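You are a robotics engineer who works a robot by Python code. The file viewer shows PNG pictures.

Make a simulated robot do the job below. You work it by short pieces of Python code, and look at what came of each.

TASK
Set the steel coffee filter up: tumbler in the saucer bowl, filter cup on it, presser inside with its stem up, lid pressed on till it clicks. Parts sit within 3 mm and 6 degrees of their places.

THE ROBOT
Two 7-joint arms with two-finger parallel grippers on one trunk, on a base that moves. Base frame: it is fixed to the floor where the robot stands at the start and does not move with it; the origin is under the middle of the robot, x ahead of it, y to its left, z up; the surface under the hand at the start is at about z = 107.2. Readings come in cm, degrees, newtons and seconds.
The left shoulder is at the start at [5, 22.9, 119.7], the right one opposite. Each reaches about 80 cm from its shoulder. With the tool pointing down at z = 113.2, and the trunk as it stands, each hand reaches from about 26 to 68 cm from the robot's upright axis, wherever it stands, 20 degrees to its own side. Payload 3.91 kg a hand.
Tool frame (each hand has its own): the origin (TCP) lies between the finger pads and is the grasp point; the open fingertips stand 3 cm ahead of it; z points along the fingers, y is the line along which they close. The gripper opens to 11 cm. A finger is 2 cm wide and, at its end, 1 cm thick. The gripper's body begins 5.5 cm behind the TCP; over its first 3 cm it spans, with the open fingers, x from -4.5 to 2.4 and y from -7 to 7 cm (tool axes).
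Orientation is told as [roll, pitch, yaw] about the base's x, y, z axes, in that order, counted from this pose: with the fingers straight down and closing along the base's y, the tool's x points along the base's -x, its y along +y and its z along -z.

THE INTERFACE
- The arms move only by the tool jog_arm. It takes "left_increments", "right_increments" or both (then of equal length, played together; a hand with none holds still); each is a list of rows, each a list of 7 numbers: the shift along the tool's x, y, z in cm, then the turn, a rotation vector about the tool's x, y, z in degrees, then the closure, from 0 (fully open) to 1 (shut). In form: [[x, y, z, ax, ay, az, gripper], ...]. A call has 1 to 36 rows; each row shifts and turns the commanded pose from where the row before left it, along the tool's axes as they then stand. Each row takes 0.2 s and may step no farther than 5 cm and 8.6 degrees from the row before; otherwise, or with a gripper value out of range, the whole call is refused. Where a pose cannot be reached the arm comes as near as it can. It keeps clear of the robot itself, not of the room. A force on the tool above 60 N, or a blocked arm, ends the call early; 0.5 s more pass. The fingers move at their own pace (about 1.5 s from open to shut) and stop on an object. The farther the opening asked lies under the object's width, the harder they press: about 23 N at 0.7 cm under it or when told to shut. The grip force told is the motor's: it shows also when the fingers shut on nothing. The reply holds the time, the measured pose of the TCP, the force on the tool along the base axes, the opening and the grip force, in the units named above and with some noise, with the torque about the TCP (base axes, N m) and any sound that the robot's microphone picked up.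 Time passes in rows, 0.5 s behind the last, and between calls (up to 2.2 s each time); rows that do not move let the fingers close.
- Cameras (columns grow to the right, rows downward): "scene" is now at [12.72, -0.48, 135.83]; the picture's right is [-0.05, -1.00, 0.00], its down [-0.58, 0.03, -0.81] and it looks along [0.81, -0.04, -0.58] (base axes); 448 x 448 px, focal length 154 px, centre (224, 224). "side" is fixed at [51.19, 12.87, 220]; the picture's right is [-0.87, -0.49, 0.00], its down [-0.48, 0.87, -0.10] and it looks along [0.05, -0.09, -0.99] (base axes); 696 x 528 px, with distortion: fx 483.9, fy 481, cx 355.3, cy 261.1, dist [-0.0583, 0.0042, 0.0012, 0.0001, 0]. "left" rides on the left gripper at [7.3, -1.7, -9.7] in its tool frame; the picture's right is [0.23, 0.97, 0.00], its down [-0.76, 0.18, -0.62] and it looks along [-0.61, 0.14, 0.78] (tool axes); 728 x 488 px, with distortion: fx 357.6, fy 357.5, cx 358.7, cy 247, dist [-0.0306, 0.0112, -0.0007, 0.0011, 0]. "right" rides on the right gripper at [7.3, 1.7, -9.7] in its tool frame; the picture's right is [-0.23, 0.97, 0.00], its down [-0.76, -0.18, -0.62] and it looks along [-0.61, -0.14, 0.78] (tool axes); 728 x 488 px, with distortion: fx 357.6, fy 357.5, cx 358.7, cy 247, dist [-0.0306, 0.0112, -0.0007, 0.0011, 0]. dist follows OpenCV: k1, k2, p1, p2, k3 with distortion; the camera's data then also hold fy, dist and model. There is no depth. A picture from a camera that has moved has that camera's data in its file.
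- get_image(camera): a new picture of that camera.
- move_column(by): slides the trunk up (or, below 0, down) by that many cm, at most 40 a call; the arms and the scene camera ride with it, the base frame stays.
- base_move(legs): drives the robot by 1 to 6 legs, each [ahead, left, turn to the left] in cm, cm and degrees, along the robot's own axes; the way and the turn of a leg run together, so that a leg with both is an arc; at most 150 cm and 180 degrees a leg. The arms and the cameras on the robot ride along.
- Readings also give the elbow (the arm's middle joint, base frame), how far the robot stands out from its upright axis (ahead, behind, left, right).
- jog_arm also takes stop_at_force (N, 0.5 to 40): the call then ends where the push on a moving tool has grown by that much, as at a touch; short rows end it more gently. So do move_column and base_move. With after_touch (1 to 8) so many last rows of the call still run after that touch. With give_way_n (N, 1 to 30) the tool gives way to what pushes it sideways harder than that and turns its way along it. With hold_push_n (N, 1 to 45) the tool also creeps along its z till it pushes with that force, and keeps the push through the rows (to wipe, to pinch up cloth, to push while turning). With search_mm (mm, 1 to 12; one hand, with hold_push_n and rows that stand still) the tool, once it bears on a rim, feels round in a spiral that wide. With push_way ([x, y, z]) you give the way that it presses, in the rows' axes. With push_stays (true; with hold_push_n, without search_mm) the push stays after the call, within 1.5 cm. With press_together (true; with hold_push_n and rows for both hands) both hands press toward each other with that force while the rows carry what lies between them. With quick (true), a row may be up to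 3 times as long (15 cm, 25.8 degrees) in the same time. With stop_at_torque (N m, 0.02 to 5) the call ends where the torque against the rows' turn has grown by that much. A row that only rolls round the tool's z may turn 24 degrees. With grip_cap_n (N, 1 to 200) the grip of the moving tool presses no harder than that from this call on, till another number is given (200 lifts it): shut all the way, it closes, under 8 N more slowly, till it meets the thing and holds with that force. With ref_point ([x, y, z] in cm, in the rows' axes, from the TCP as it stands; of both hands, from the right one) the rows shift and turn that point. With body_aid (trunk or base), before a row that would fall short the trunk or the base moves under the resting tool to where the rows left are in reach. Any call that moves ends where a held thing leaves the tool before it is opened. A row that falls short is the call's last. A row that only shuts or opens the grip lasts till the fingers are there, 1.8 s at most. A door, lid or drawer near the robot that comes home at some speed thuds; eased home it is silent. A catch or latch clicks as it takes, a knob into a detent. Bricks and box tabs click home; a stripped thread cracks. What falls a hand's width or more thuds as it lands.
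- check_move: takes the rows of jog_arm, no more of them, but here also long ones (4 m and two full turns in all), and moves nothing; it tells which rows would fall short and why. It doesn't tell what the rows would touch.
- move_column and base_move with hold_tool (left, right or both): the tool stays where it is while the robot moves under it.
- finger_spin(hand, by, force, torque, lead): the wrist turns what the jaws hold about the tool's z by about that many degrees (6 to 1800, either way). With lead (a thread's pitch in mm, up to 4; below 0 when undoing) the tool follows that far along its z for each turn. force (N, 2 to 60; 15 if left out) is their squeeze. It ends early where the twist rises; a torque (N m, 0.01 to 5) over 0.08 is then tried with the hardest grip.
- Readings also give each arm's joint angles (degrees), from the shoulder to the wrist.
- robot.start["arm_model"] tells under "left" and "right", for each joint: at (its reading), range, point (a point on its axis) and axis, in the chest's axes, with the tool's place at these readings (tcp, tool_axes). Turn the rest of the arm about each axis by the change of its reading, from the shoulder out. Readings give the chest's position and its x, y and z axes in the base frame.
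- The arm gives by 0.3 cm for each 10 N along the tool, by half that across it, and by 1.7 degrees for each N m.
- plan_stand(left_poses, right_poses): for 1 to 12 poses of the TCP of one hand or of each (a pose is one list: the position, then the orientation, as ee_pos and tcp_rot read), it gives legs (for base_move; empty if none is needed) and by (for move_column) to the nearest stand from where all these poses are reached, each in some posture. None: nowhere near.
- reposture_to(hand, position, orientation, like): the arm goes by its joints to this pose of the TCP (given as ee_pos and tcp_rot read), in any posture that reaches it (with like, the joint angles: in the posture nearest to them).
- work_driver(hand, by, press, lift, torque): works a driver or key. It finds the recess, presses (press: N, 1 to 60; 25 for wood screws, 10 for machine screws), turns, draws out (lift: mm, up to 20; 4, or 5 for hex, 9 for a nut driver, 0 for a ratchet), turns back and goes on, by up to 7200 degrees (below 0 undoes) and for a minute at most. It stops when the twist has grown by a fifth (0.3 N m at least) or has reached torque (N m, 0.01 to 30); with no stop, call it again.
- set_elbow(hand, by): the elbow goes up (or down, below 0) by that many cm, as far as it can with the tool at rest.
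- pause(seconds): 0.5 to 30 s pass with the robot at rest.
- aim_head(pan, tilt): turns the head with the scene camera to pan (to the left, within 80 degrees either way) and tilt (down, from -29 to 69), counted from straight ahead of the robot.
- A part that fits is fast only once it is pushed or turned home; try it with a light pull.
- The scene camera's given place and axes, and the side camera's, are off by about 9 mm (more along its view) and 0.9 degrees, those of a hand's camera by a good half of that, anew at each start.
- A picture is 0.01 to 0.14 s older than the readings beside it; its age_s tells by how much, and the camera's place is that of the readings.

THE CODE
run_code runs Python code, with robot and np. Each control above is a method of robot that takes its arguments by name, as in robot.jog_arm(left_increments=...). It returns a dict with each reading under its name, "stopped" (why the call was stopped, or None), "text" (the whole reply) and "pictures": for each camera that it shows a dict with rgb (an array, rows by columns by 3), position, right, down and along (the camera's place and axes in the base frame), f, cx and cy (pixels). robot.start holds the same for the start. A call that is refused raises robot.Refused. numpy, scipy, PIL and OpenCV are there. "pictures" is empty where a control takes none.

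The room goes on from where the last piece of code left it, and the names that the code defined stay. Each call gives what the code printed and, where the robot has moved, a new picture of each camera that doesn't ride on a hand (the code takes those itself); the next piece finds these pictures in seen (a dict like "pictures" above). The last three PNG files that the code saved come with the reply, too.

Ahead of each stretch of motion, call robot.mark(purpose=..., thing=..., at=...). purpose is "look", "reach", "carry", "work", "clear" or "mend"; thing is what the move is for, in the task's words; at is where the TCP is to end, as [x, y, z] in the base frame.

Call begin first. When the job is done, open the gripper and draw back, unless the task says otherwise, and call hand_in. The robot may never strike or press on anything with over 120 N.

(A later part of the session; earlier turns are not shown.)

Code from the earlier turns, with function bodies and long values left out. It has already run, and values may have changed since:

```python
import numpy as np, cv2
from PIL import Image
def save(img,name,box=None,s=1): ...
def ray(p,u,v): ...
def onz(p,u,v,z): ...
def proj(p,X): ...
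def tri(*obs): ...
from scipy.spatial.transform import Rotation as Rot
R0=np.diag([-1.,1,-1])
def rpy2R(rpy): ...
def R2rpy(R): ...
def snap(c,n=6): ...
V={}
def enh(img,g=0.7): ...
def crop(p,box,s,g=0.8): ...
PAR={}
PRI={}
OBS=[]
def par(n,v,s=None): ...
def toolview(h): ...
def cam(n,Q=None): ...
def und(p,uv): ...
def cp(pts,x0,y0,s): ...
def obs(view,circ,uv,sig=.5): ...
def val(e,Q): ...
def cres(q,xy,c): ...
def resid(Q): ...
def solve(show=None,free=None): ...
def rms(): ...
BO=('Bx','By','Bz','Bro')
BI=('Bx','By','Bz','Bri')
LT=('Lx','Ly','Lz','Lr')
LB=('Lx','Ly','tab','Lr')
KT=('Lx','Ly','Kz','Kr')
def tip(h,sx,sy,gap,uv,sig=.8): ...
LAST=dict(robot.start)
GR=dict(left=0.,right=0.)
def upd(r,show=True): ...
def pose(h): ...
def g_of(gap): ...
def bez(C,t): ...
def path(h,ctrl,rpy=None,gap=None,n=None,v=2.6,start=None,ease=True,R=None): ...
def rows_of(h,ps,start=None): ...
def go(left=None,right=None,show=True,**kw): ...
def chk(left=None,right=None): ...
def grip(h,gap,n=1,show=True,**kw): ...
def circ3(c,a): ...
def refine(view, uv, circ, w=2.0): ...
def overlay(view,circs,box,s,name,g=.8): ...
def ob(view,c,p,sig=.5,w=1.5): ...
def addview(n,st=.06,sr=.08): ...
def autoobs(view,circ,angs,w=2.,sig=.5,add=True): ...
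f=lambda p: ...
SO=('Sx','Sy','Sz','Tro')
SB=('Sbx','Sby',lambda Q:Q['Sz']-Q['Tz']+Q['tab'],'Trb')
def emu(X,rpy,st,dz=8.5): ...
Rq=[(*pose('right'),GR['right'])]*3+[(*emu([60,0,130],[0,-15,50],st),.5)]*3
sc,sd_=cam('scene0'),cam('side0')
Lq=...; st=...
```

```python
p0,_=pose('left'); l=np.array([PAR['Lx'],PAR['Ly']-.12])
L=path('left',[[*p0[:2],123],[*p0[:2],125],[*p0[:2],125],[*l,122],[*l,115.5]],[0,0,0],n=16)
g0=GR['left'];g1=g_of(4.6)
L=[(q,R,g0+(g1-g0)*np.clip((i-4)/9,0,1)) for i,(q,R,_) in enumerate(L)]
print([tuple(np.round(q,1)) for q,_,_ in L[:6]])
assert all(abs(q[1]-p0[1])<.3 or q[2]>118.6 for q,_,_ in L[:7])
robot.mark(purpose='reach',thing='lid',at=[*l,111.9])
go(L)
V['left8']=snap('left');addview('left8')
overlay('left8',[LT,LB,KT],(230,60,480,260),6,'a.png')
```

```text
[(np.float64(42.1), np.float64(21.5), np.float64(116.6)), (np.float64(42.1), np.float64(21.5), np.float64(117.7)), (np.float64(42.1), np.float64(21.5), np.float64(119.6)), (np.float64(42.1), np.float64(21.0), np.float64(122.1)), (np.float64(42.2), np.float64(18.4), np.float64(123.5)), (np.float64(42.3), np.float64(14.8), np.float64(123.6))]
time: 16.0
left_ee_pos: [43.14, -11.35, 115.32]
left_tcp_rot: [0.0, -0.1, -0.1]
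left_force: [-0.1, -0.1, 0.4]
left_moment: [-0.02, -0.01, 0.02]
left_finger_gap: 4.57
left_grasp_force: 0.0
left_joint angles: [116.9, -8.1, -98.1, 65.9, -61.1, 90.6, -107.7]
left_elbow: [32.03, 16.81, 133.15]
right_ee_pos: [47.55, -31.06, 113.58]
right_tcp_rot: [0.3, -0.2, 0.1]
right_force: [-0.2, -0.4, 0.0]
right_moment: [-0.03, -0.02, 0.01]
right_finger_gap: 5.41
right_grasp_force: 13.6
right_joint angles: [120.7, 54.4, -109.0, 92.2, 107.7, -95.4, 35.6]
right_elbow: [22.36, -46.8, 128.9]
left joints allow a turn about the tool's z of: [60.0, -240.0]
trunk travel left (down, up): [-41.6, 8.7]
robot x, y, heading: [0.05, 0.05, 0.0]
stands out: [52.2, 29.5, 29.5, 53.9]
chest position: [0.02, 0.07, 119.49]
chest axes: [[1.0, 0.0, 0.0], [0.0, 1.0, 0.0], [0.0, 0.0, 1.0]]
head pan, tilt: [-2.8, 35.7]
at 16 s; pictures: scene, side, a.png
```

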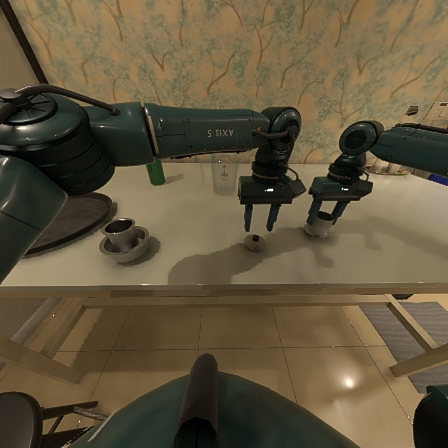

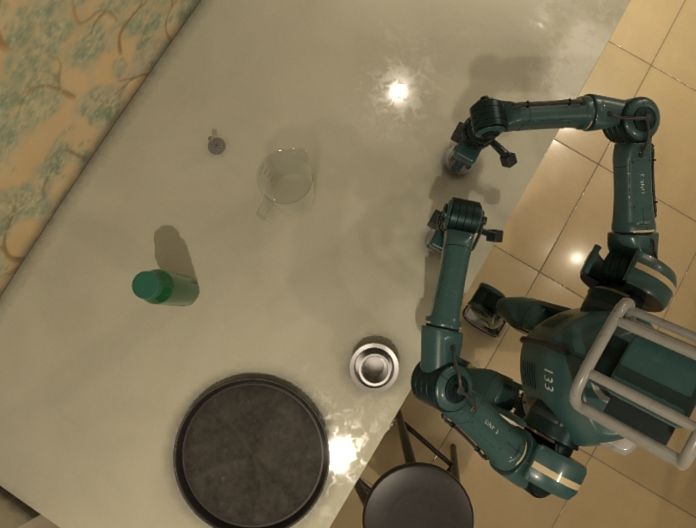

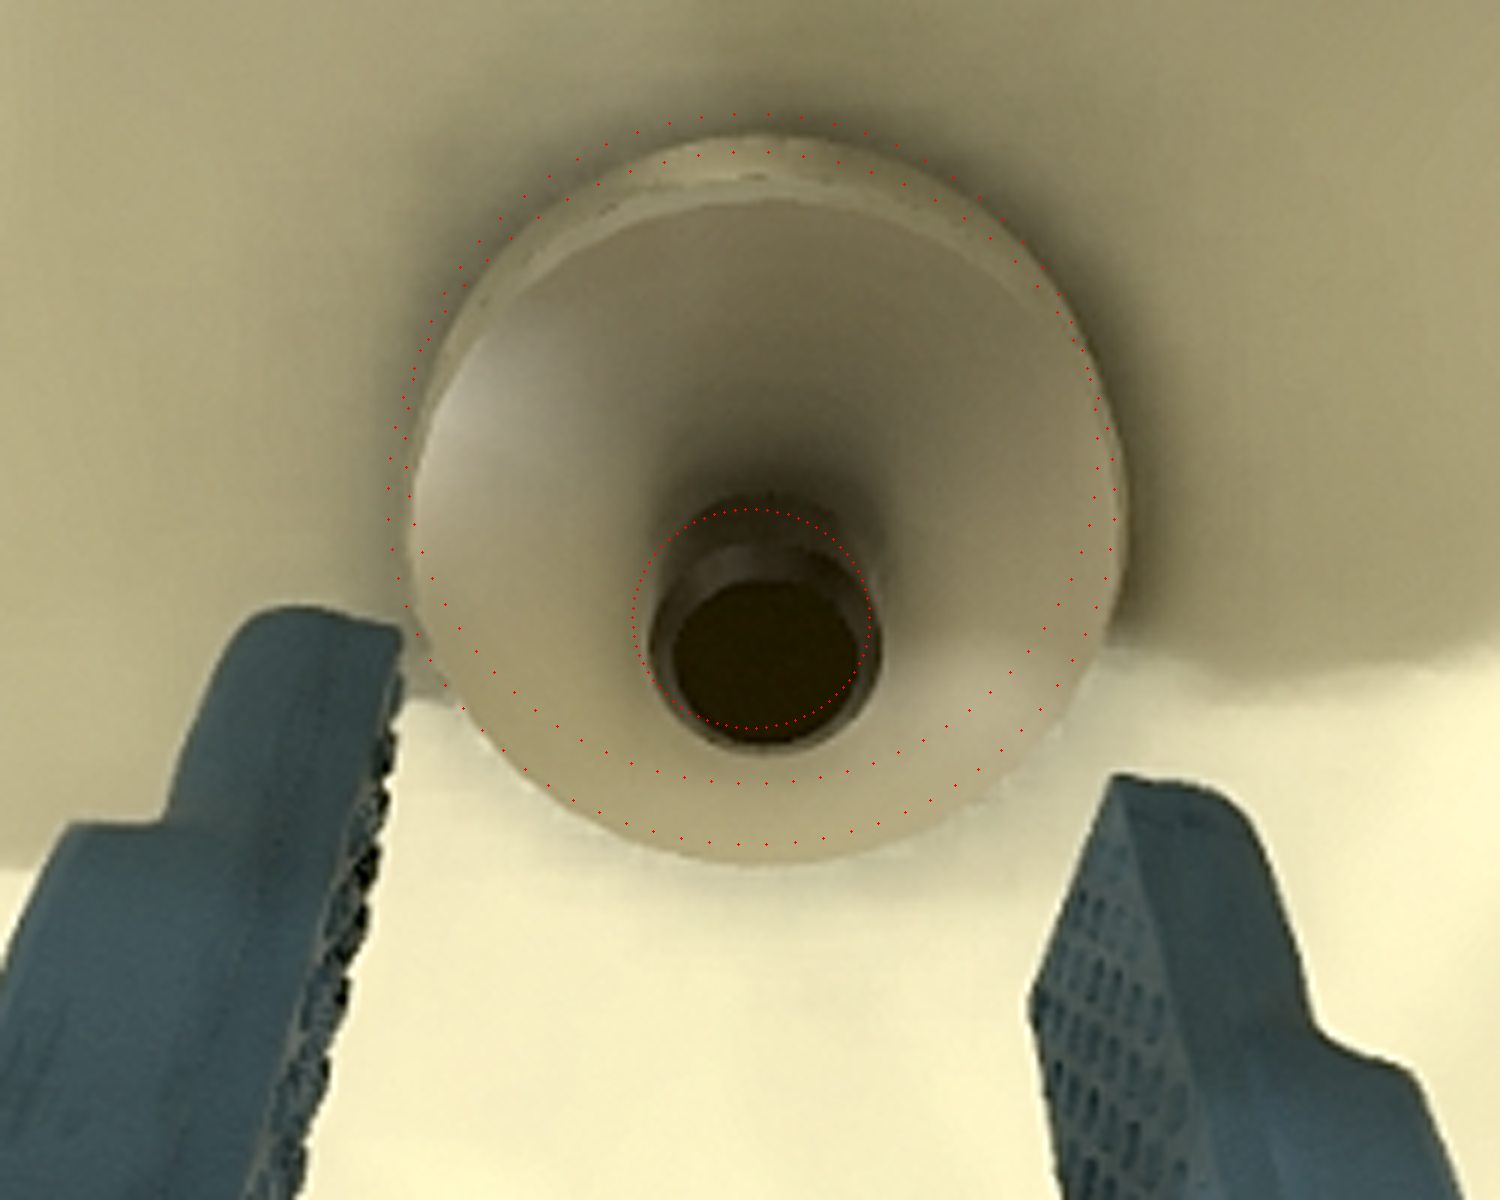

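```python
for k in list(PAR):
    if '_vt' in k: PRI[k]=(0,.1)
    elif '_vr' in k: PRI[k]=(0,.12)
def addview(n,st=.1,sr=.12):
    for i in range(3): par(f'{n}_vt{i}',0,np.broadcast_to(st,3)[i]); par(f'{n}_vr{i}',0,np.broadcast_to(sr,3)[i])
for n,v in dict(Lz2=108.35,Lr2=2.8,Kz0=108.7,Kr0=.85,Kz2=110,Kr2=.7).items(): par(n,v,.5)
LT2=('Lx','Ly','Lz2','Lr2');K0=('Lx','Ly','Kz0','Kr0');K2=('Lx','Ly','Kz2','Kr2')
f=lambda p:cp(p,230,60,6)
ob('left8',LB,f([(545,207),(640,154),(765,132),(880,155),(985,213)]))
obs('left8',LT,f([(485,302),(608,208),(755,177),(825,181)]),.6)
ob('left8',LT,f([(408,520),(1129,530),(1112,620),(560,805),(650,850),(760,866),(880,848)]))
ob('left8',LT2,f([(470,338),(560,258),(660,212),(770,199),(880,220),(980,275)]),.5,1)
ob('left8',KT,f([(649,650),(680,722),(765,756),(850,722),(882,655),(765,541),(700,562)]),.5,1)
ob('left8',K2,f([(673,660),(700,603),(765,579),(830,603),(858,665),(765,742)]),.5,1)
obs('left8',K0,f([(700,515),(768,492),(835,517)]),.8)
f=lambda p:cp(p,0,0,5)
OBS[:]=[o for o in OBS if not(o['view']=='left0' and o['circ'] in(KT,LT))]
obs('left0',K0,f([(205,222),(240,243),(267,280),(275,312),(262,337)]),.6)
obs('left0',KT,f([(165,230),(205,260),(235,305),(236,340),(200,361),(120,229)]),.8)
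obs('left0',K2,f([(104,270),(130,244),(175,256),(210,298),(213,338),(185,352),(140,336),(112,303)]),.8)
obs('left0',LT2,f([(100,55),(200,73),(300,137),(385,235),(435,330),(432,410),(240,450),(140,390),(60,290)]),.8)
obs('left0',LT,f([(200,57),(310,125),(410,235),(455,330),(448,415),(390,462),(40,100)]),.8)
solve(show=['tab','L','K','B','S','C','left_','right_'])
def voff(n): return np.array([PAR[f'{n}_vt{i}'] for i in range(3)]),np.array([PAR[f'{n}_vr{i}'] for i in range(3)])
def to_read(n,X):
    # where a true point lies in the readings' frame of view n
    t,r=voff(n);c=V[n]['position'];return c+Rot.from_rotvec(np.radians(r)).inv().apply(np.array(X)-c-t)
for n in V:
    if f'{n}_vt0' in PAR: print(n,np.round(voff(n),2).tolist())
print(to_read('left8',[PAR['Lx'],PAR['Ly'],PAR['Kz0']]))
overlay('left8',[LT,LB,KT,LT2,K0,K2],(280,70,440,220),7,'a.png')
overlay('left0',[LT,LB,KT,LT2,K0,K2],(0,0,110,105),10,'b.png',.5)
```

```text
cost 158.9 639
left_t0=0.21±0.03, left_r0=-0.12±0.12, left_t1=-0.10±0.04, left_r1=0.09±0.11, left_t2=0.14±0.10, left_r2=0.55±0.09, right_t0=0.22±0.04, right_r0=-0.19±0.18, right_t1=-0.06±0.05, right_r1=0.05±0.15, right_t2=1.34±0.09, right_r2=0.20±0.10, tab=107.12±0.10, Bx=42.14±0.08, By=21.64±0.07, Bz=110.87±0.10, Bro=5.42±0.02, Bri=4.48±0.02, Brf=4.23±0.03, Lx=43.01±0.07, Ly=-11.21±0.05, Lz=108.19±0.10, Lr=2.98±0.01, Kz=109.91±0.10, Kr=0.89±0.01, Cx=47.70±0.08, Cy=-31.20±0.06, Cz=113.26±0.12, Cri=2.53±0.02, Crf=3.60±0.03, Czf=107.91±0.14, Cro=2.71±0.02, Sx=42.13±0.08, Sy=21.67±0.07, Sz=114.84±0.11, Sbx=42.13±0.08, Sby=21.69±0.07, Lz2=108.52±0.11, Lr2=2.90±0.02, Kz0=108.91±0.12, Kr0=0.83±0.03, Kz2=110.14±0.10, Kr2=0.70±0.01
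left0 [[0.02, 0.06, 0.1], [-0.09, 0.02, -0.04]]
right0 [[0.01, 0.02, -0.08], [0.01, 0.01, -0.04]]
left1 [[-0.01, -0.1, 0.07], [0.1, 0.0, 0.06]]
right1 [[0.04, -0.01, 0.06], [0.04, 0.0, -0.0]]
left2 [[-0.0, 0.0, 0.06], [-0.03, -0.02, 0.0]]
right2 [[-0.0, 0.08, -0.05], [-0.0, -0.05, 0.01]]
left3 [[0.0, -0.0, 0.01], [0.0, -0.02, -0.0]]
right3 [[0.02, 0.05, -0.04], [0.02, 0.01, 0.01]]
left5 [[-0.02, 0.02, -0.11], [-0.04, 0.05, 0.0]]
left7 [[0.02, -0.01, 0.08], [0.03, -0.06, -0.0]]
left8 [[-0.09, -0.1, -0.12], [-0.02, 0.02, -0.01]]
[ 43.10372061 -11.10592966 109.02746373]
at 16 s; pictures: a.png, b.png
```

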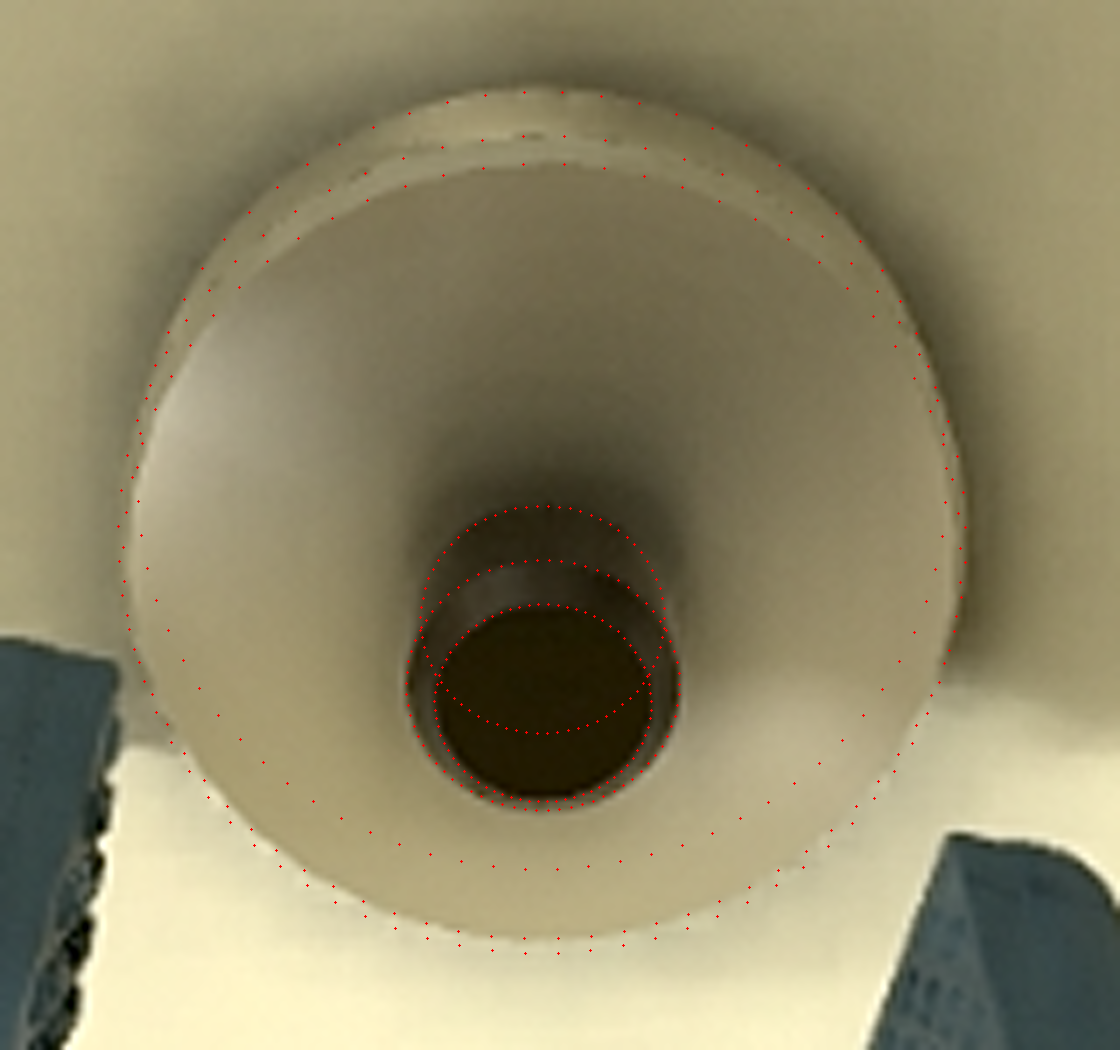

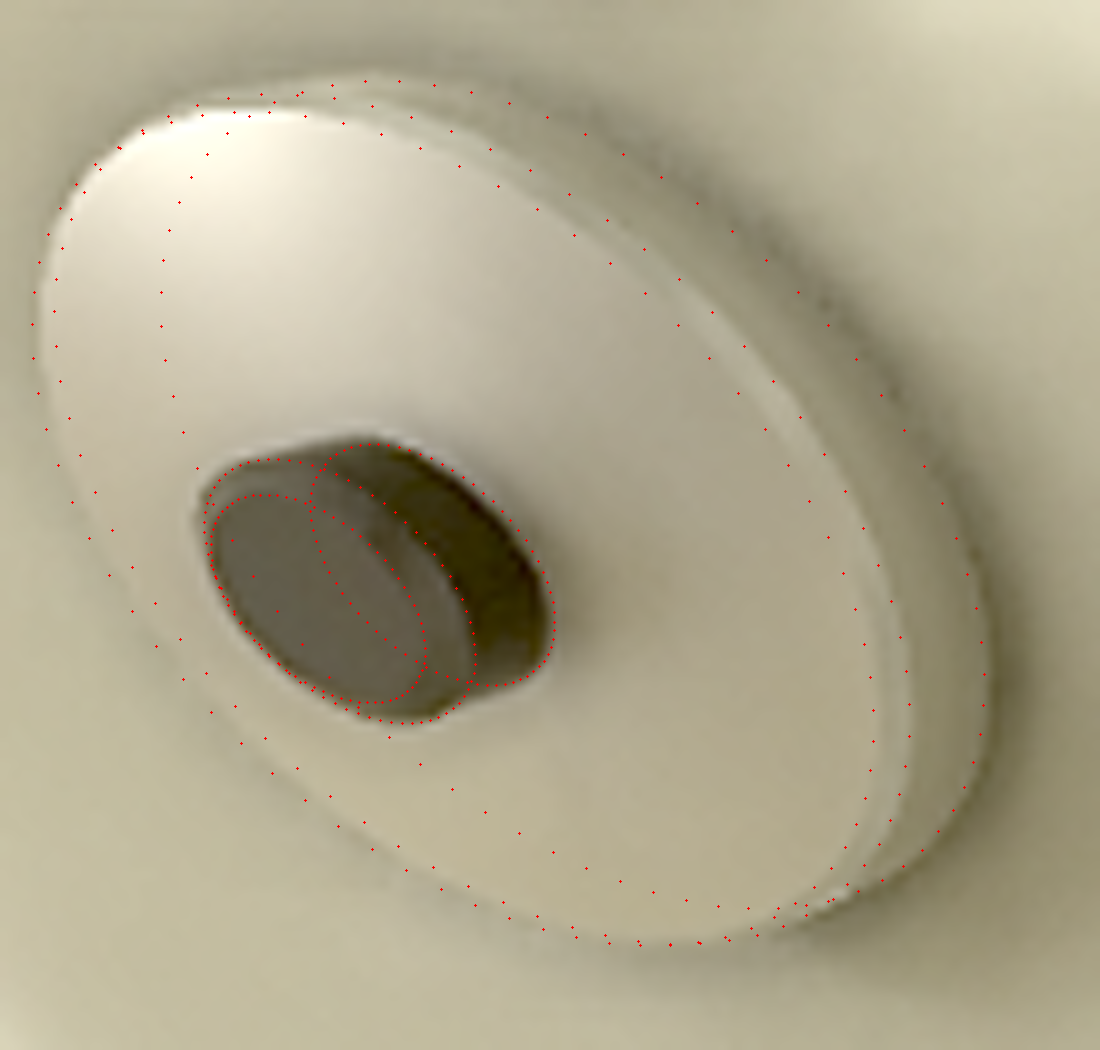

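```python
t=[43.10,-11.2,112.05]
robot.mark(purpose='reach',thing='lid',at=t)
go(path('left',[[t[0],t[1],114],t],[0,0,0],gap=3.2,n=5),show=False,stop_at_force=4)
print(LAST['stopped'],pose('left')[0],LAST['left_force'])
grip('left',0.8,grip_cap_n=25)
V['left9']=snap('left');addview('left9')
overlay('left9',[LT,LB,KT,LT2,K0,K2],(260,80,460,280),6,'a.png')
```

```text
None [ 42.96 -11.31 112.24] [-0.1, 0.1, 0.2]
time: 18.6
left_ee_pos: [42.97, -11.31, 112.23]
left_tcp_rot: [0.0, -0.1, -0.1]
left_force: [0.1, 0.5, 1.8]
left_mean force: [0.41, 0.05, 0.12]
left_moment: [-0.01, -0.02, 0.01]
left_finger_gap: 1.66
left_grasp_force: 19.8
left_joint angles: [114.1, -7.3, -99.8, 69.3, -63.2, 87.1, -106.1]
left_elbow: [32.85, 16.91, 131.63]
right_ee_pos: [47.54, -31.06, 113.58]
right_tcp_rot: [0.3, -0.2, 0.1]
right_force: [0.4, 0.1, -0.8]
right_mean force: [-0.15, -0.11, -0.05]
right_moment: [-0.02, 0.0, 0.0]
right_finger_gap: 5.41
right_grasp_force: 14.0
right_joint angles: [120.7, 54.4, -109.0, 92.2, 107.8, -95.4, 35.6]
right_elbow: [22.36, -46.8, 128.9]
left joints allow a turn about the tool's z of: [70.0, -240.0]
trunk travel left (down, up): [-41.6, 8.7]
robot x, y, heading: [0.05, 0.05, 0.0]
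stands out: [52.2, 29.5, 29.5, 53.9]
chest position: [0.02, 0.07, 119.49]
chest axes: [[1.0, 0.0, 0.0], [0.0, 1.0, 0.0], [0.0, 0.0, 1.0]]
head pan, tilt: [-2.8, 35.7]
at 19 s; pictures: scene, side, a.png
```

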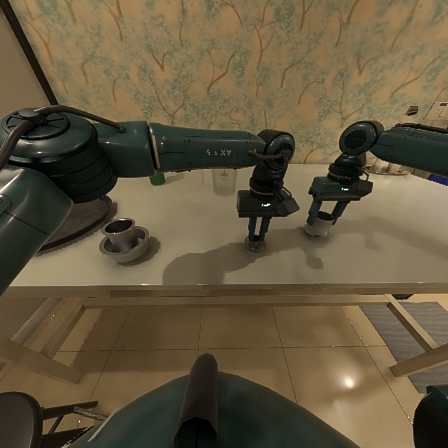

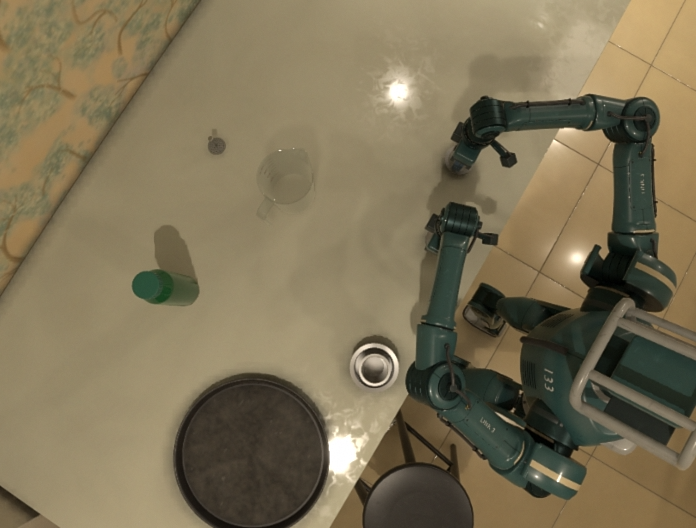

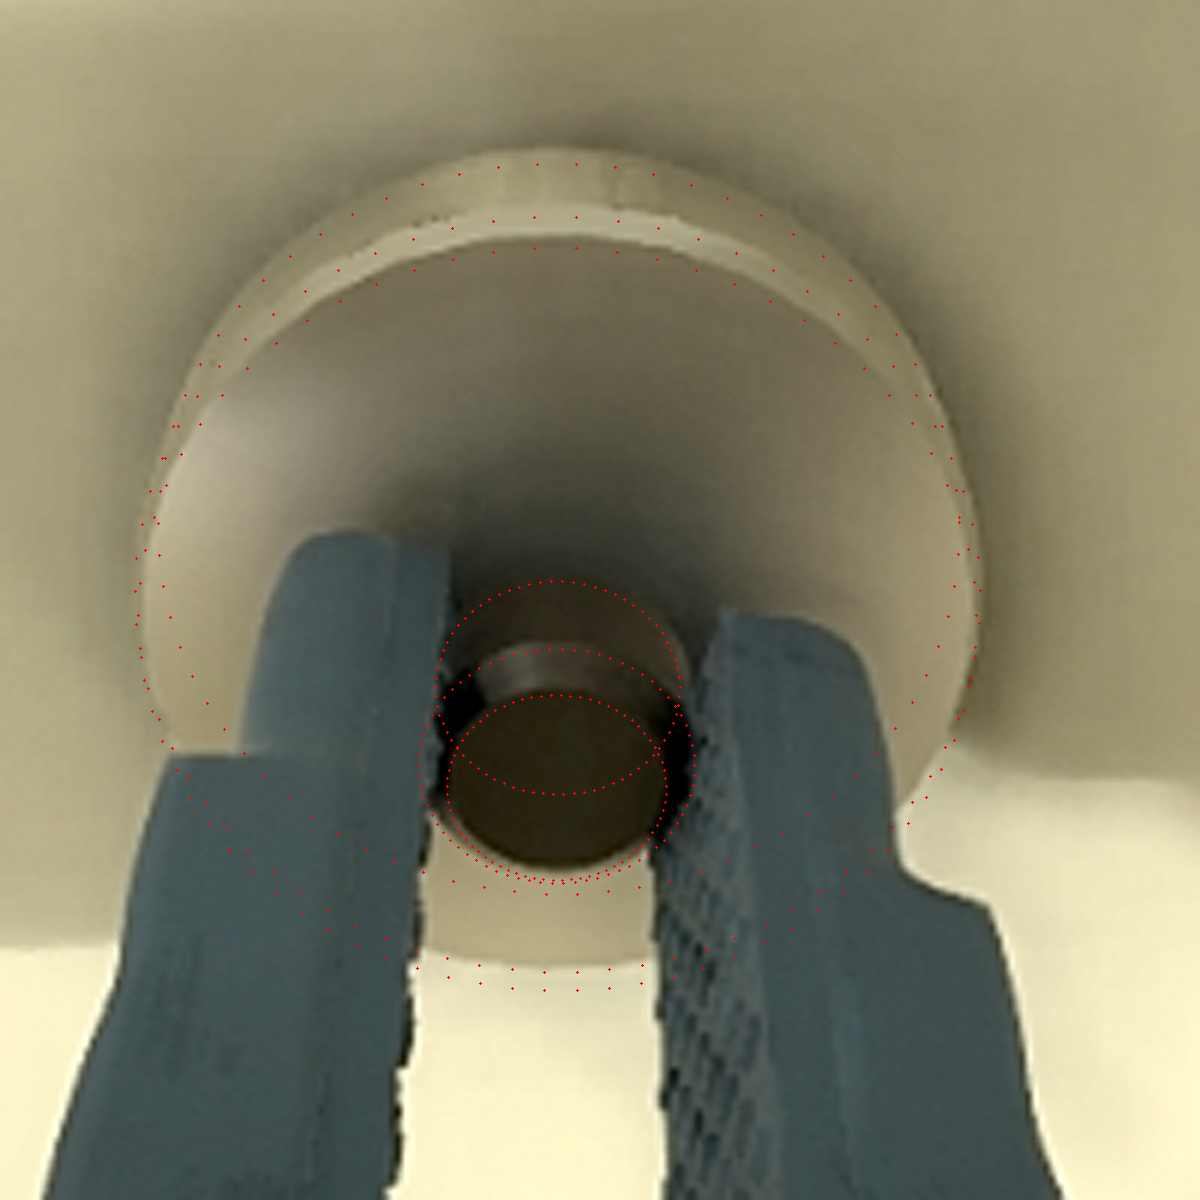

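```python
autoobs('left9',LB,np.r_[140:245:12],w=4);autoobs('left9',LT2,np.r_[150:235:12],w=3,add=False)
GRASP=dict(left=pose('left'),right=pose('right'))
st=(11,-7,60)
tR=emu([42.13,21.67,125.6],[0,0,60],st,8.5)[0]; print(tR)
pl,pr=pose('left')[0],pose('right')[0]
L=path('left',[[*pl[:2],119],[38,0,120],[35,14,120]],[0,0,0],n=12)
Rr=path('right',[[*pr[:2],118],[*pr[:2],118],tR],[0,0,0],n=12)
print(min(np.linalg.norm(a[0][:2]-b[0][:2]) for a,b in zip(L,Rr)), min(np.linalg.norm(a[0][:2]-[42.1,21.7]) for a in L))
chk(L,Rr)
robot.mark(purpose='carry',thing='filter cup (the lid rides along in the left hand)',at=[42.13,21.67,120.7])
go(L,Rr,show=False); print(LAST['stopped'],LAST['trunk travel left (down, up)'])
upd(robot.move_column(by=min(8.6,LAST['trunk travel left (down, up)'][1])))
for x in (86,90,94): print(x,robot.plan_stand(right_poses=[[x,-12,114,0,0,0]])['text'].replace('\n',' '))
V['side2']=snap('side',3)
Image.fromarray(crop(V['side2'],(400,220,696,528),4,.6)).save('a.png')
```

```text
[ 40.44394833 -12.57437082 117.1       ]
20.29485177633299 10.47377677822093
every row is in reach
None [-41.6, 8.7]
time: 23.1
left_ee_pos: [34.96, 14.11, 128.31]
left_tcp_rot: [-0.2, 0.2, 0.6]
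left_force: [-0.4, 0.8, 0.0]
left_moment: [-0.01, 0.0, 0.0]
left_finger_gap: 1.66
left_grasp_force: 19.8
left_joint angles: [126.6, 41.6, -94.7, 113.9, -56.8, 96.9, -106.3]
left_elbow: [25.03, 41.71, 142.77]
right_ee_pos: [40.33, -12.61, 125.67]
right_tcp_rot: [-0.1, 0.0, 0.0]
right_force: [0.2, -0.1, -0.6]
right_moment: [0.01, 0.02, 0.0]
right_finger_gap: 5.41
right_grasp_force: 13.2
right_joint angles: [125.2, 35.6, -102.8, 104.9, 119.3, -91.3, 66.3]
right_elbow: [26.66, -39.5, 143.36]
trunk travel left (down, up): [-50.2, 0.1]
robot x, y, heading: [0.05, 0.05, 0.0]
stands out: [44.9, 29.5, 48.0, 45.7]
chest position: [-0.01, 0.12, 128.1]
chest axes: [[1.0, 0.0, -0.0003], [0.0, 1.0, 0.0], [0.0003, 0.0, 1.0]]
head pan, tilt: [-2.8, 35.7]
86 legs: [[7.5, 0.0, 0.0], [0.0, 0.0, 60.0]] by: 0.0
90 legs: None by: None
94 legs: None by: None
at 23 s; pictures: scene, side, a.png
```

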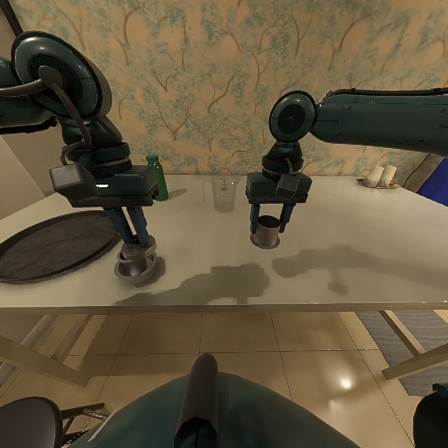

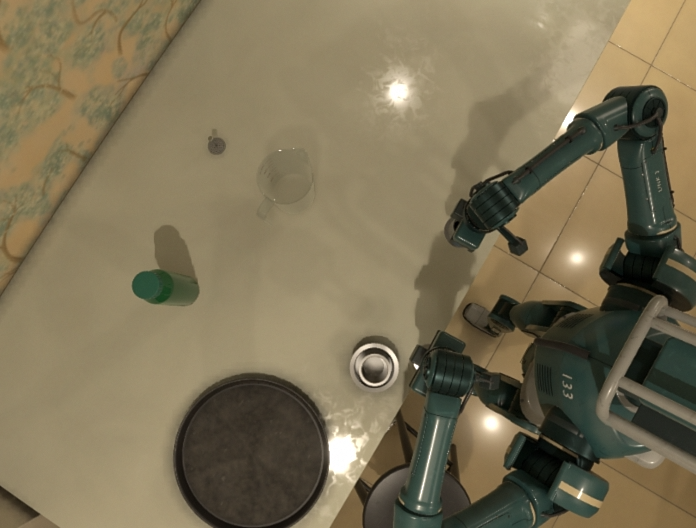

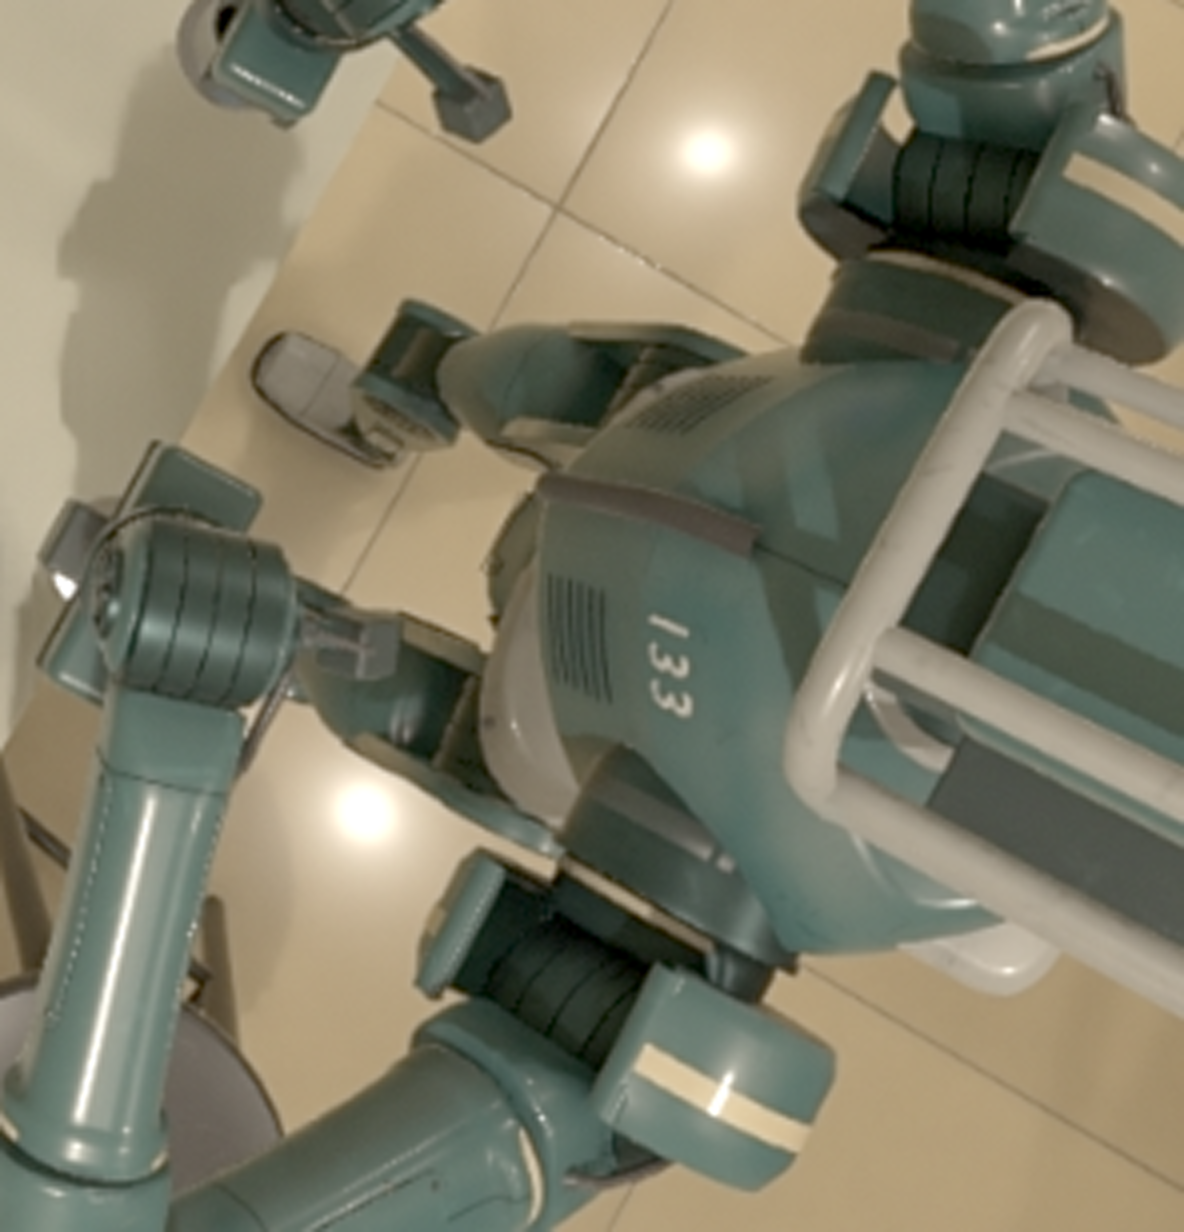

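```python
sd_=cam('side2')
for z in (95,100,104,107):
    X=np.array([onz(sd_,*q,z) for q in cp([(485,570),(520,590),(482,720),(510,800),(555,835)],400,220,4)])
    print(z,np.round(X[:,:2],1).tolist(),np.round(X[:,:2]@[.5,.866],1))
for st in [(9.5,-4,65),(10,-5,60),(9,-4,65),(8.5,-3,65),(10,-6,65)]:
    print('stand',st,np.round(emu([42.1,21.7,128],[0,0,70],st)[0],1))
    seqR=[([42.1,21.7,126],[0,0,60]),([42.1,21.7,120.5],[0,0,60]),([42.1,21.7,126],[0,0,60]),([62,19,127],[0,-15,45]),([82,6,128],[0,-25,30]),([94,-6,128],[0,-28,20]),([98,-6,120],[0,-25,20]),([99.55,-6.05,114.4],[0,-25,20]),([99.55,-6.05,117],[0,-25,20]),([94,-6,128],[0,-25,20]),([82,6,131],[0,-25,30]),([62,19,131],[0,-25,45]),([41.8,20.7,129],[0,-25,60]),([41.8,20.7,121.5],[0,-25,60]),([41.8,20.7,127],[0,-25,60]),([60,14,128],[0,-20,45])]
    chk(right=[(*emu(X,r,st,0),GR['right']) for X,r in seqR])
    chk([(*emu([42.1,21.7,128],[0,0,55],st,0),GR['left']),(*emu([42.1,21.7,123.5],[0,0,55],st,0),GR['left'])],[(*emu([62,12,128],[0,-20,45],st,0),GR['right'])]*2)
```

```text
95 [[8.4, 3.6], [5.8, 3.6], [4.1, 12.1], [0.2, 15.7], [-3.3, 16.2]] [ 7.3  6.  12.5 13.7 12.4]
100 [[10.1, 4.0], [7.6, 4.0], [6.0, 12.1], [2.3, 15.6], [-1.2, 16.1]] [ 8.5  7.3 13.5 14.6 13.4]
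104 [[11.5, 4.3], [9.1, 4.3], [7.5, 12.2], [3.9, 15.5], [0.6, 16.0]] [ 9.4  8.3 14.3 15.4 14.2]
107 [[12.5, 4.5], [10.2, 4.5], [8.7, 12.2], [5.1, 15.4], [1.9, 15.9]] [10.1  9.  14.9 15.9 14.8]
stand (9.5, -4, 65) [ 37.1 -18.6 119.5]
every row is in reach
every row is in reach
stand (10, -5, 60) [ 39.2 -14.4 119.5]
every row is in reach
every row is in reach
stand (9, -4, 65) [ 37.3 -19.1 119.5]
every row is in reach
every row is in reach
stand (8.5, -3, 65) [ 36.6 -20.  119.5]
every row is in reach
left hand would fall short: row 1 (row 1: the arm would meet the robot's body; short by 0.8 cm and 0.0 degrees; no clear posture reaches the last pose from here; it does with the base 7.1 cm ahead and -7.1 to the left and the trunk moved by -15.0; it does with the tool turned by [-5.0, -30.0, 0.0] degrees about the base axes; with body_aid the robot looks for a place from which the rows are in reach)
stand (10, -6, 65) [ 38.7 -17.3 119.5]
every row is in reach
every row is in reach
at 23 s; pictures: scene, side
```

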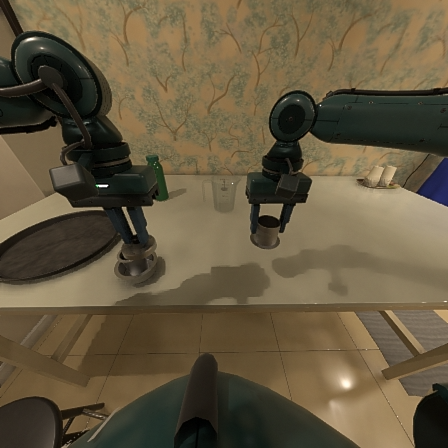

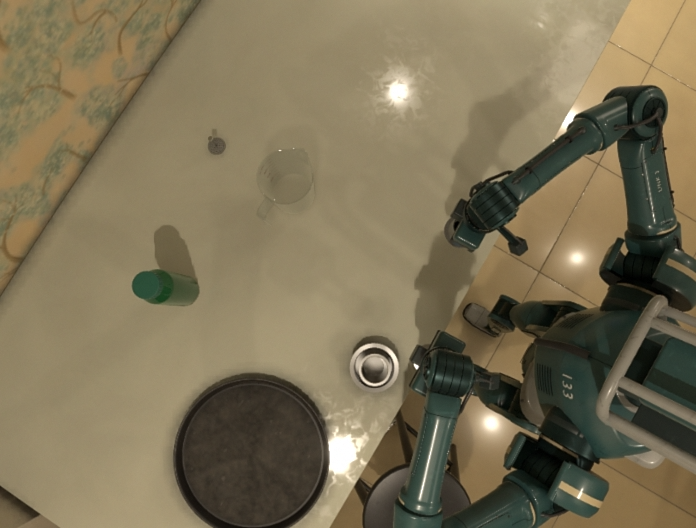

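```python
robot.mark(purpose='carry',thing='filter cup',at=[42.13,21.67,120.7])
upd(robot.base_move(legs=[[6.14,-10.61,60]]))
V['right10']=snap('right');V['left10']=snap('left');V['scene10']=snap('scene');V['side10']=snap('side')
overlay('right10',[BO,BI,SO],(0,0,728,400),2,'a.png')
overlay('left10',[BO,BI,SO],(0,0,728,400),2,'b.png')
overlay('scene10',[BO,BI,SO],(200,160,360,320),7,'c.png')
```

```text
time: 26.2
left_ee_pos: [15.04, 31.46, 128.46]
left_tcp_rot: [0.0, 0.1, 61.0]
left_force: [0.2, -0.1, -0.1]
left_moment: [0.01, 0.0, -0.02]
left_finger_gap: 1.66
left_grasp_force: 19.9
left_joint angles: [126.6, 41.5, -94.6, 113.8, -56.8, 96.9, -106.3]
left_elbow: [-14.16, 36.44, 142.66]
right_ee_pos: [41.02, 23.08, 125.77]
right_tcp_rot: [-0.1, -0.1, 60.6]
right_force: [-0.2, -0.9, 0.0]
right_moment: [0.01, -0.02, 0.01]
right_finger_gap: 5.41
right_grasp_force: 13.8
right_joint angles: [125.3, 35.6, -102.8, 104.8, 119.4, -91.4, 66.3]
right_elbow: [57.41, -1.91, 143.21]
trunk travel left (down, up): [-50.2, 0.1]
robot x, y, heading: [9.6, -5.84, 60.5]
stands out: [44.9, 29.5, 48.0, 45.7]
chest position: [10.03, -5.78, 128.29]
chest axes: [[0.492, 0.8706, 0.0], [-0.8706, 0.492, 0.0002], [0.0002, -0.0001, 1.0]]
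head pan, tilt: [-2.8, 35.7]
at 26 s; pictures: scene, side, a.png, b.png, c.png
```

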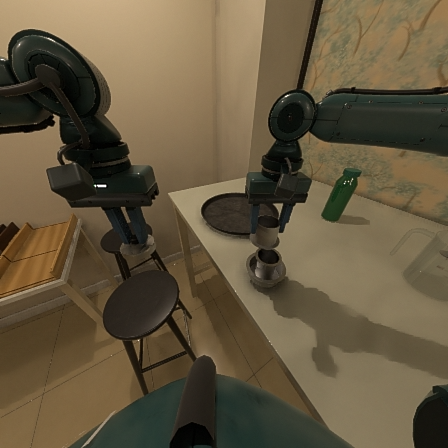

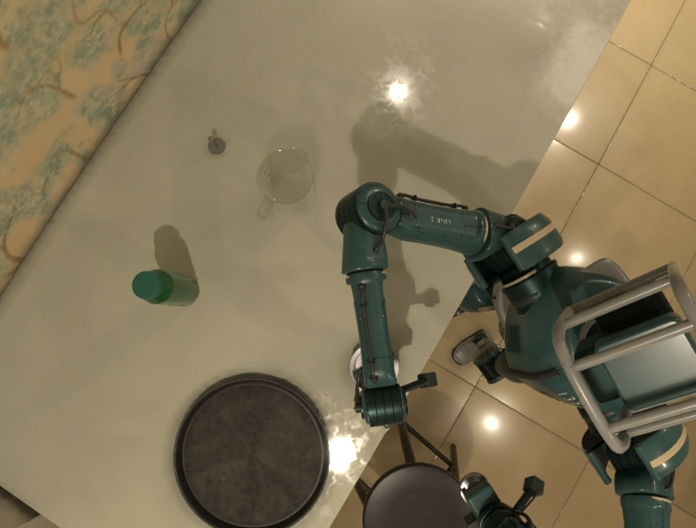

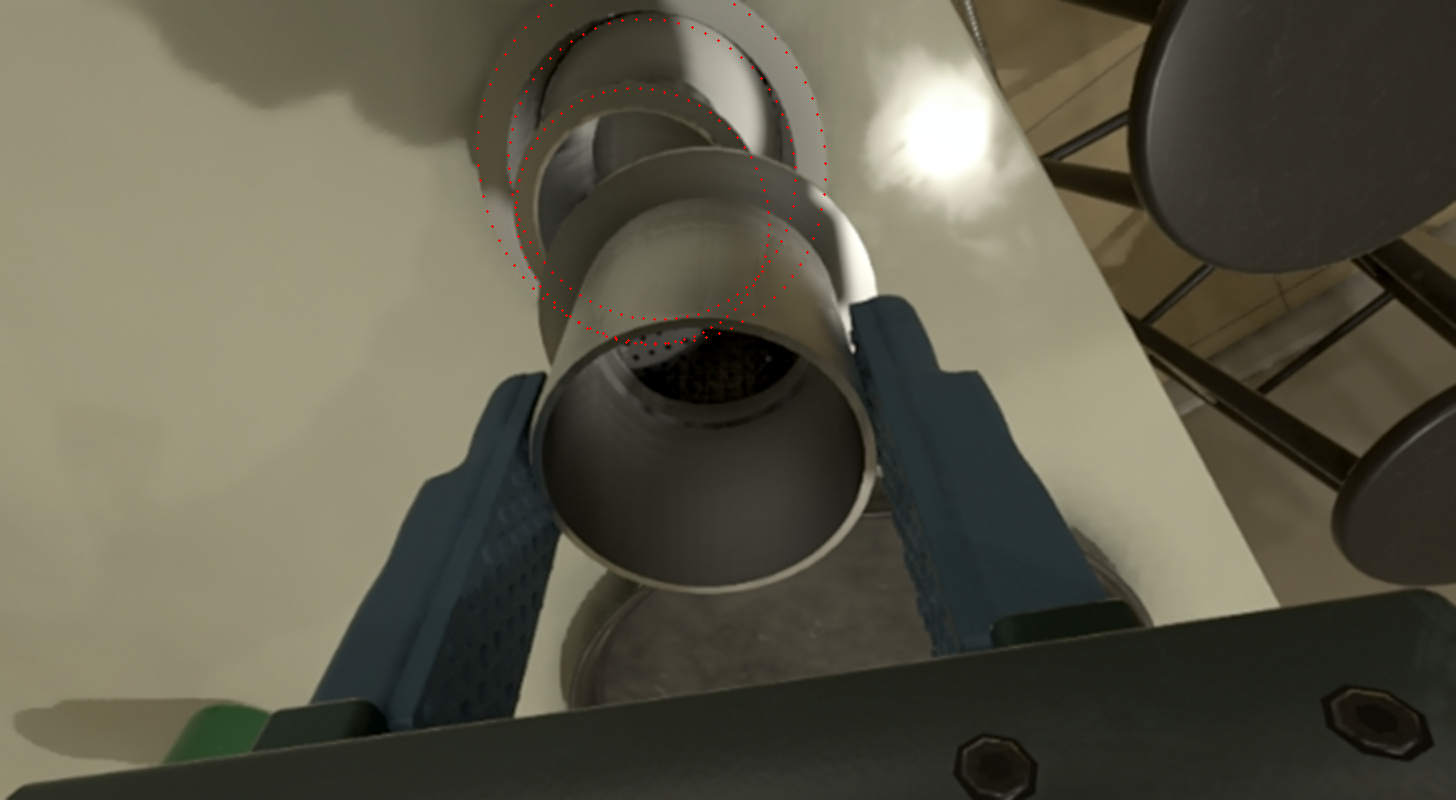

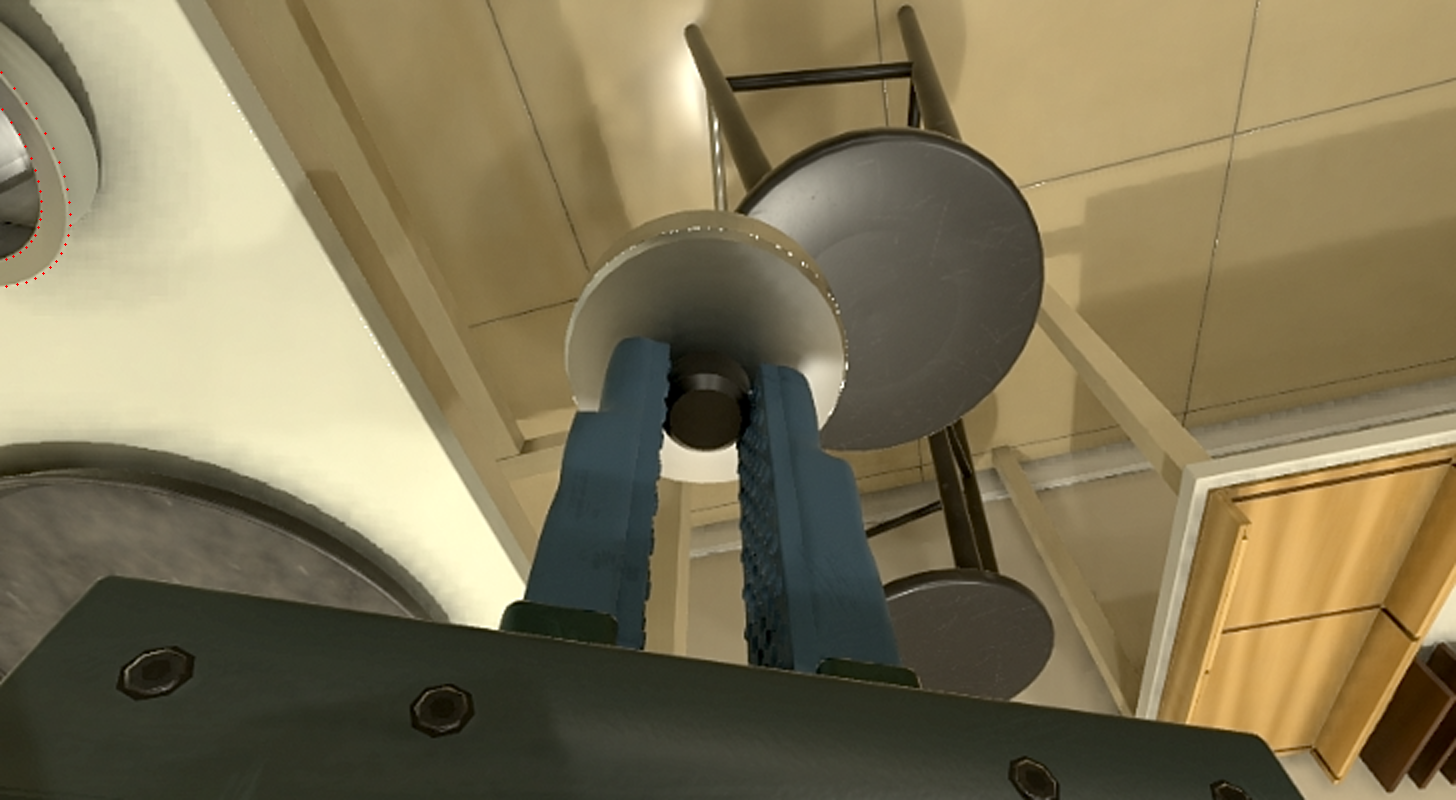

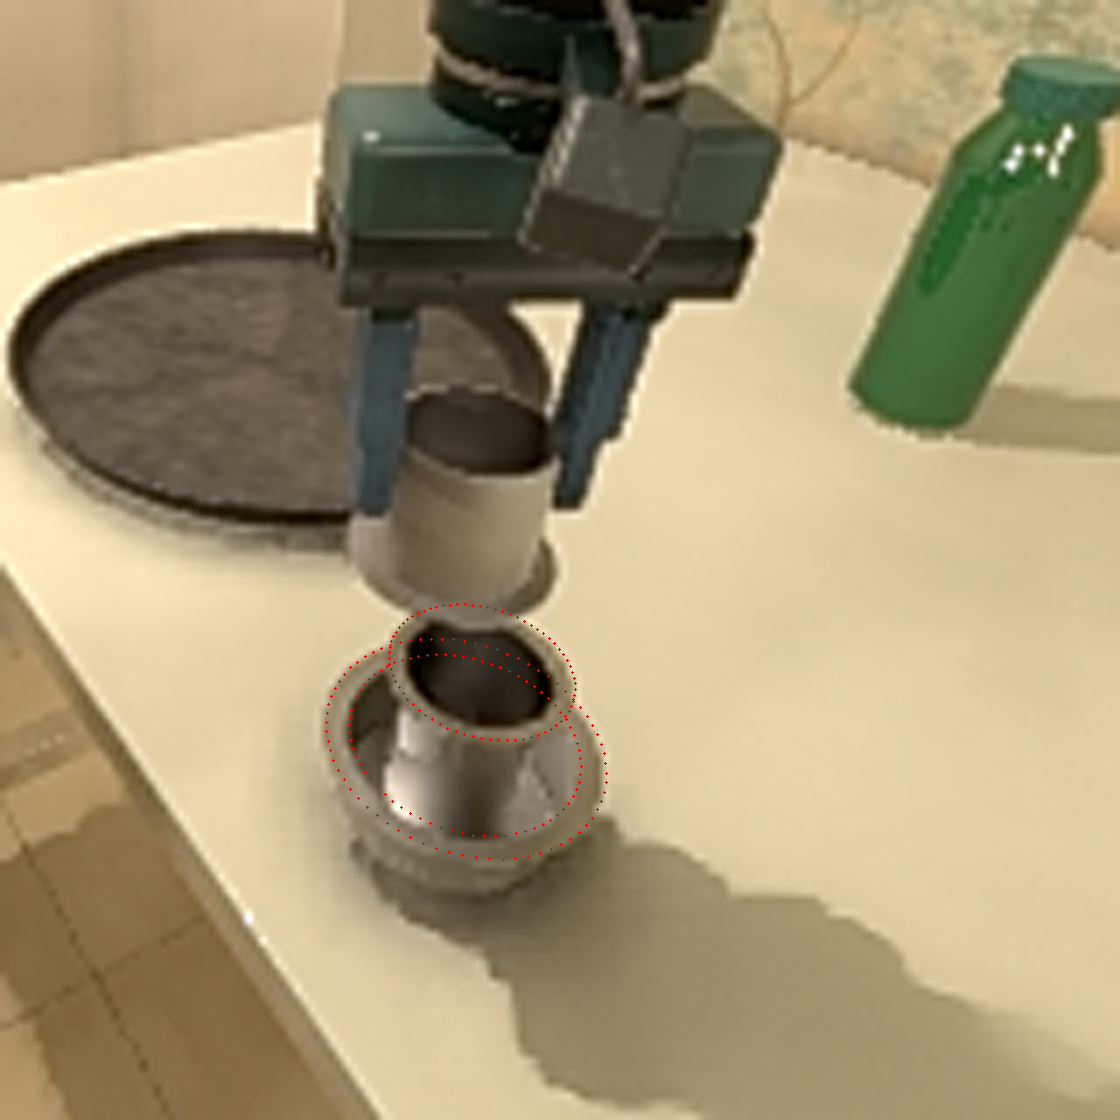

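```python
addview('right10',.15,.15)
f=lambda p:cp(p,0,0,2)
ob('right10',BO,f([(483,205),(500,244),(525,275),(826,140),(815,90),(790,45),(755,12)]),w=2)
ob('right10',BI,f([(507,150),(512,120),(545,62),(650,11),(720,32),(796,150)]),.8,w=1.5)
ob('right10',SO,f([(514,215),(520,160),(530,135),(700,98),(730,122),(526,258)]),w=2)
SI=('Sx','Sy','Sz','Tri')
ob('right10',SI,f([(620,111),(650,110),(680,119),(705,137)]),.8,w=1.5)
for n,v in dict(H10x=41.0,H10y=23.2,H10z=125.5,H10fx=41,H10fy=23.2).items(): par(n,v,1)
def held(t): return (f'{t}x',f'{t}y',f'{t}z','Cro'),(f'{t}x',f'{t}y',f'{t}z','Cri'),(f'{t}fx',f'{t}fy',lambda Q:Q[f'{t}z']-Q['Cz']+Q['Czf'],'Crf')
HO,HI,HF=held('H10')
ob('right10',HO,f([(600,568),(650,587),(705,594),(760,587),(810,563),(850,522),(876,455)]),w=1.5)
ob('right10',HI,f([(600,560),(650,580),(705,587),(760,580),(810,556),(846,514),(865,455),(740,332),(775,342)]),w=1.2)
ob('right10',HF,f([(560,224),(620,170),(660,153),(700,147),(780,165),(830,199),(860,240),(877,290),(539,325)]),w=1.5)
solve(show=['tab','B','S','C','H','right_'])
print(voff('right10'))
overlay('right10',[BO,BI,SO,SI,HO,HI,HF],(220,0,460,310),4,'a.png')
```

```text
cost 184.6 713
right_t0=0.23±0.04, right_r0=-0.28±0.17, right_t1=-0.08±0.05, right_r1=-0.00±0.14, right_t2=1.35±0.09, right_r2=0.18±0.10, tab=107.12±0.10, Bx=42.13±0.07, By=21.63±0.06, Bz=110.88±0.10, Bro=5.41±0.02, Bri=4.47±0.02, Brf=4.23±0.03, Cx=47.70±0.08, Cy=-31.20±0.06, Cz=113.24±0.11, Cri=2.53±0.02, Crf=3.61±0.02, Czf=107.96±0.13, Cro=2.71±0.02, Sx=42.13±0.07, Sy=21.65±0.06, Sz=114.83±0.10, Sbx=42.13±0.07, Sby=21.68±0.07, H10x=41.10±0.08, H10y=23.17±0.08, H10z=125.35±0.12, H10fx=41.11±0.08, H10fy=23.23±0.07
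(array([ 0.05602416,  0.07469045, -0.05288903]), array([ 0.08278687, -0.04974585,  0.00439798]))
at 26 s; pictures: a.png
```

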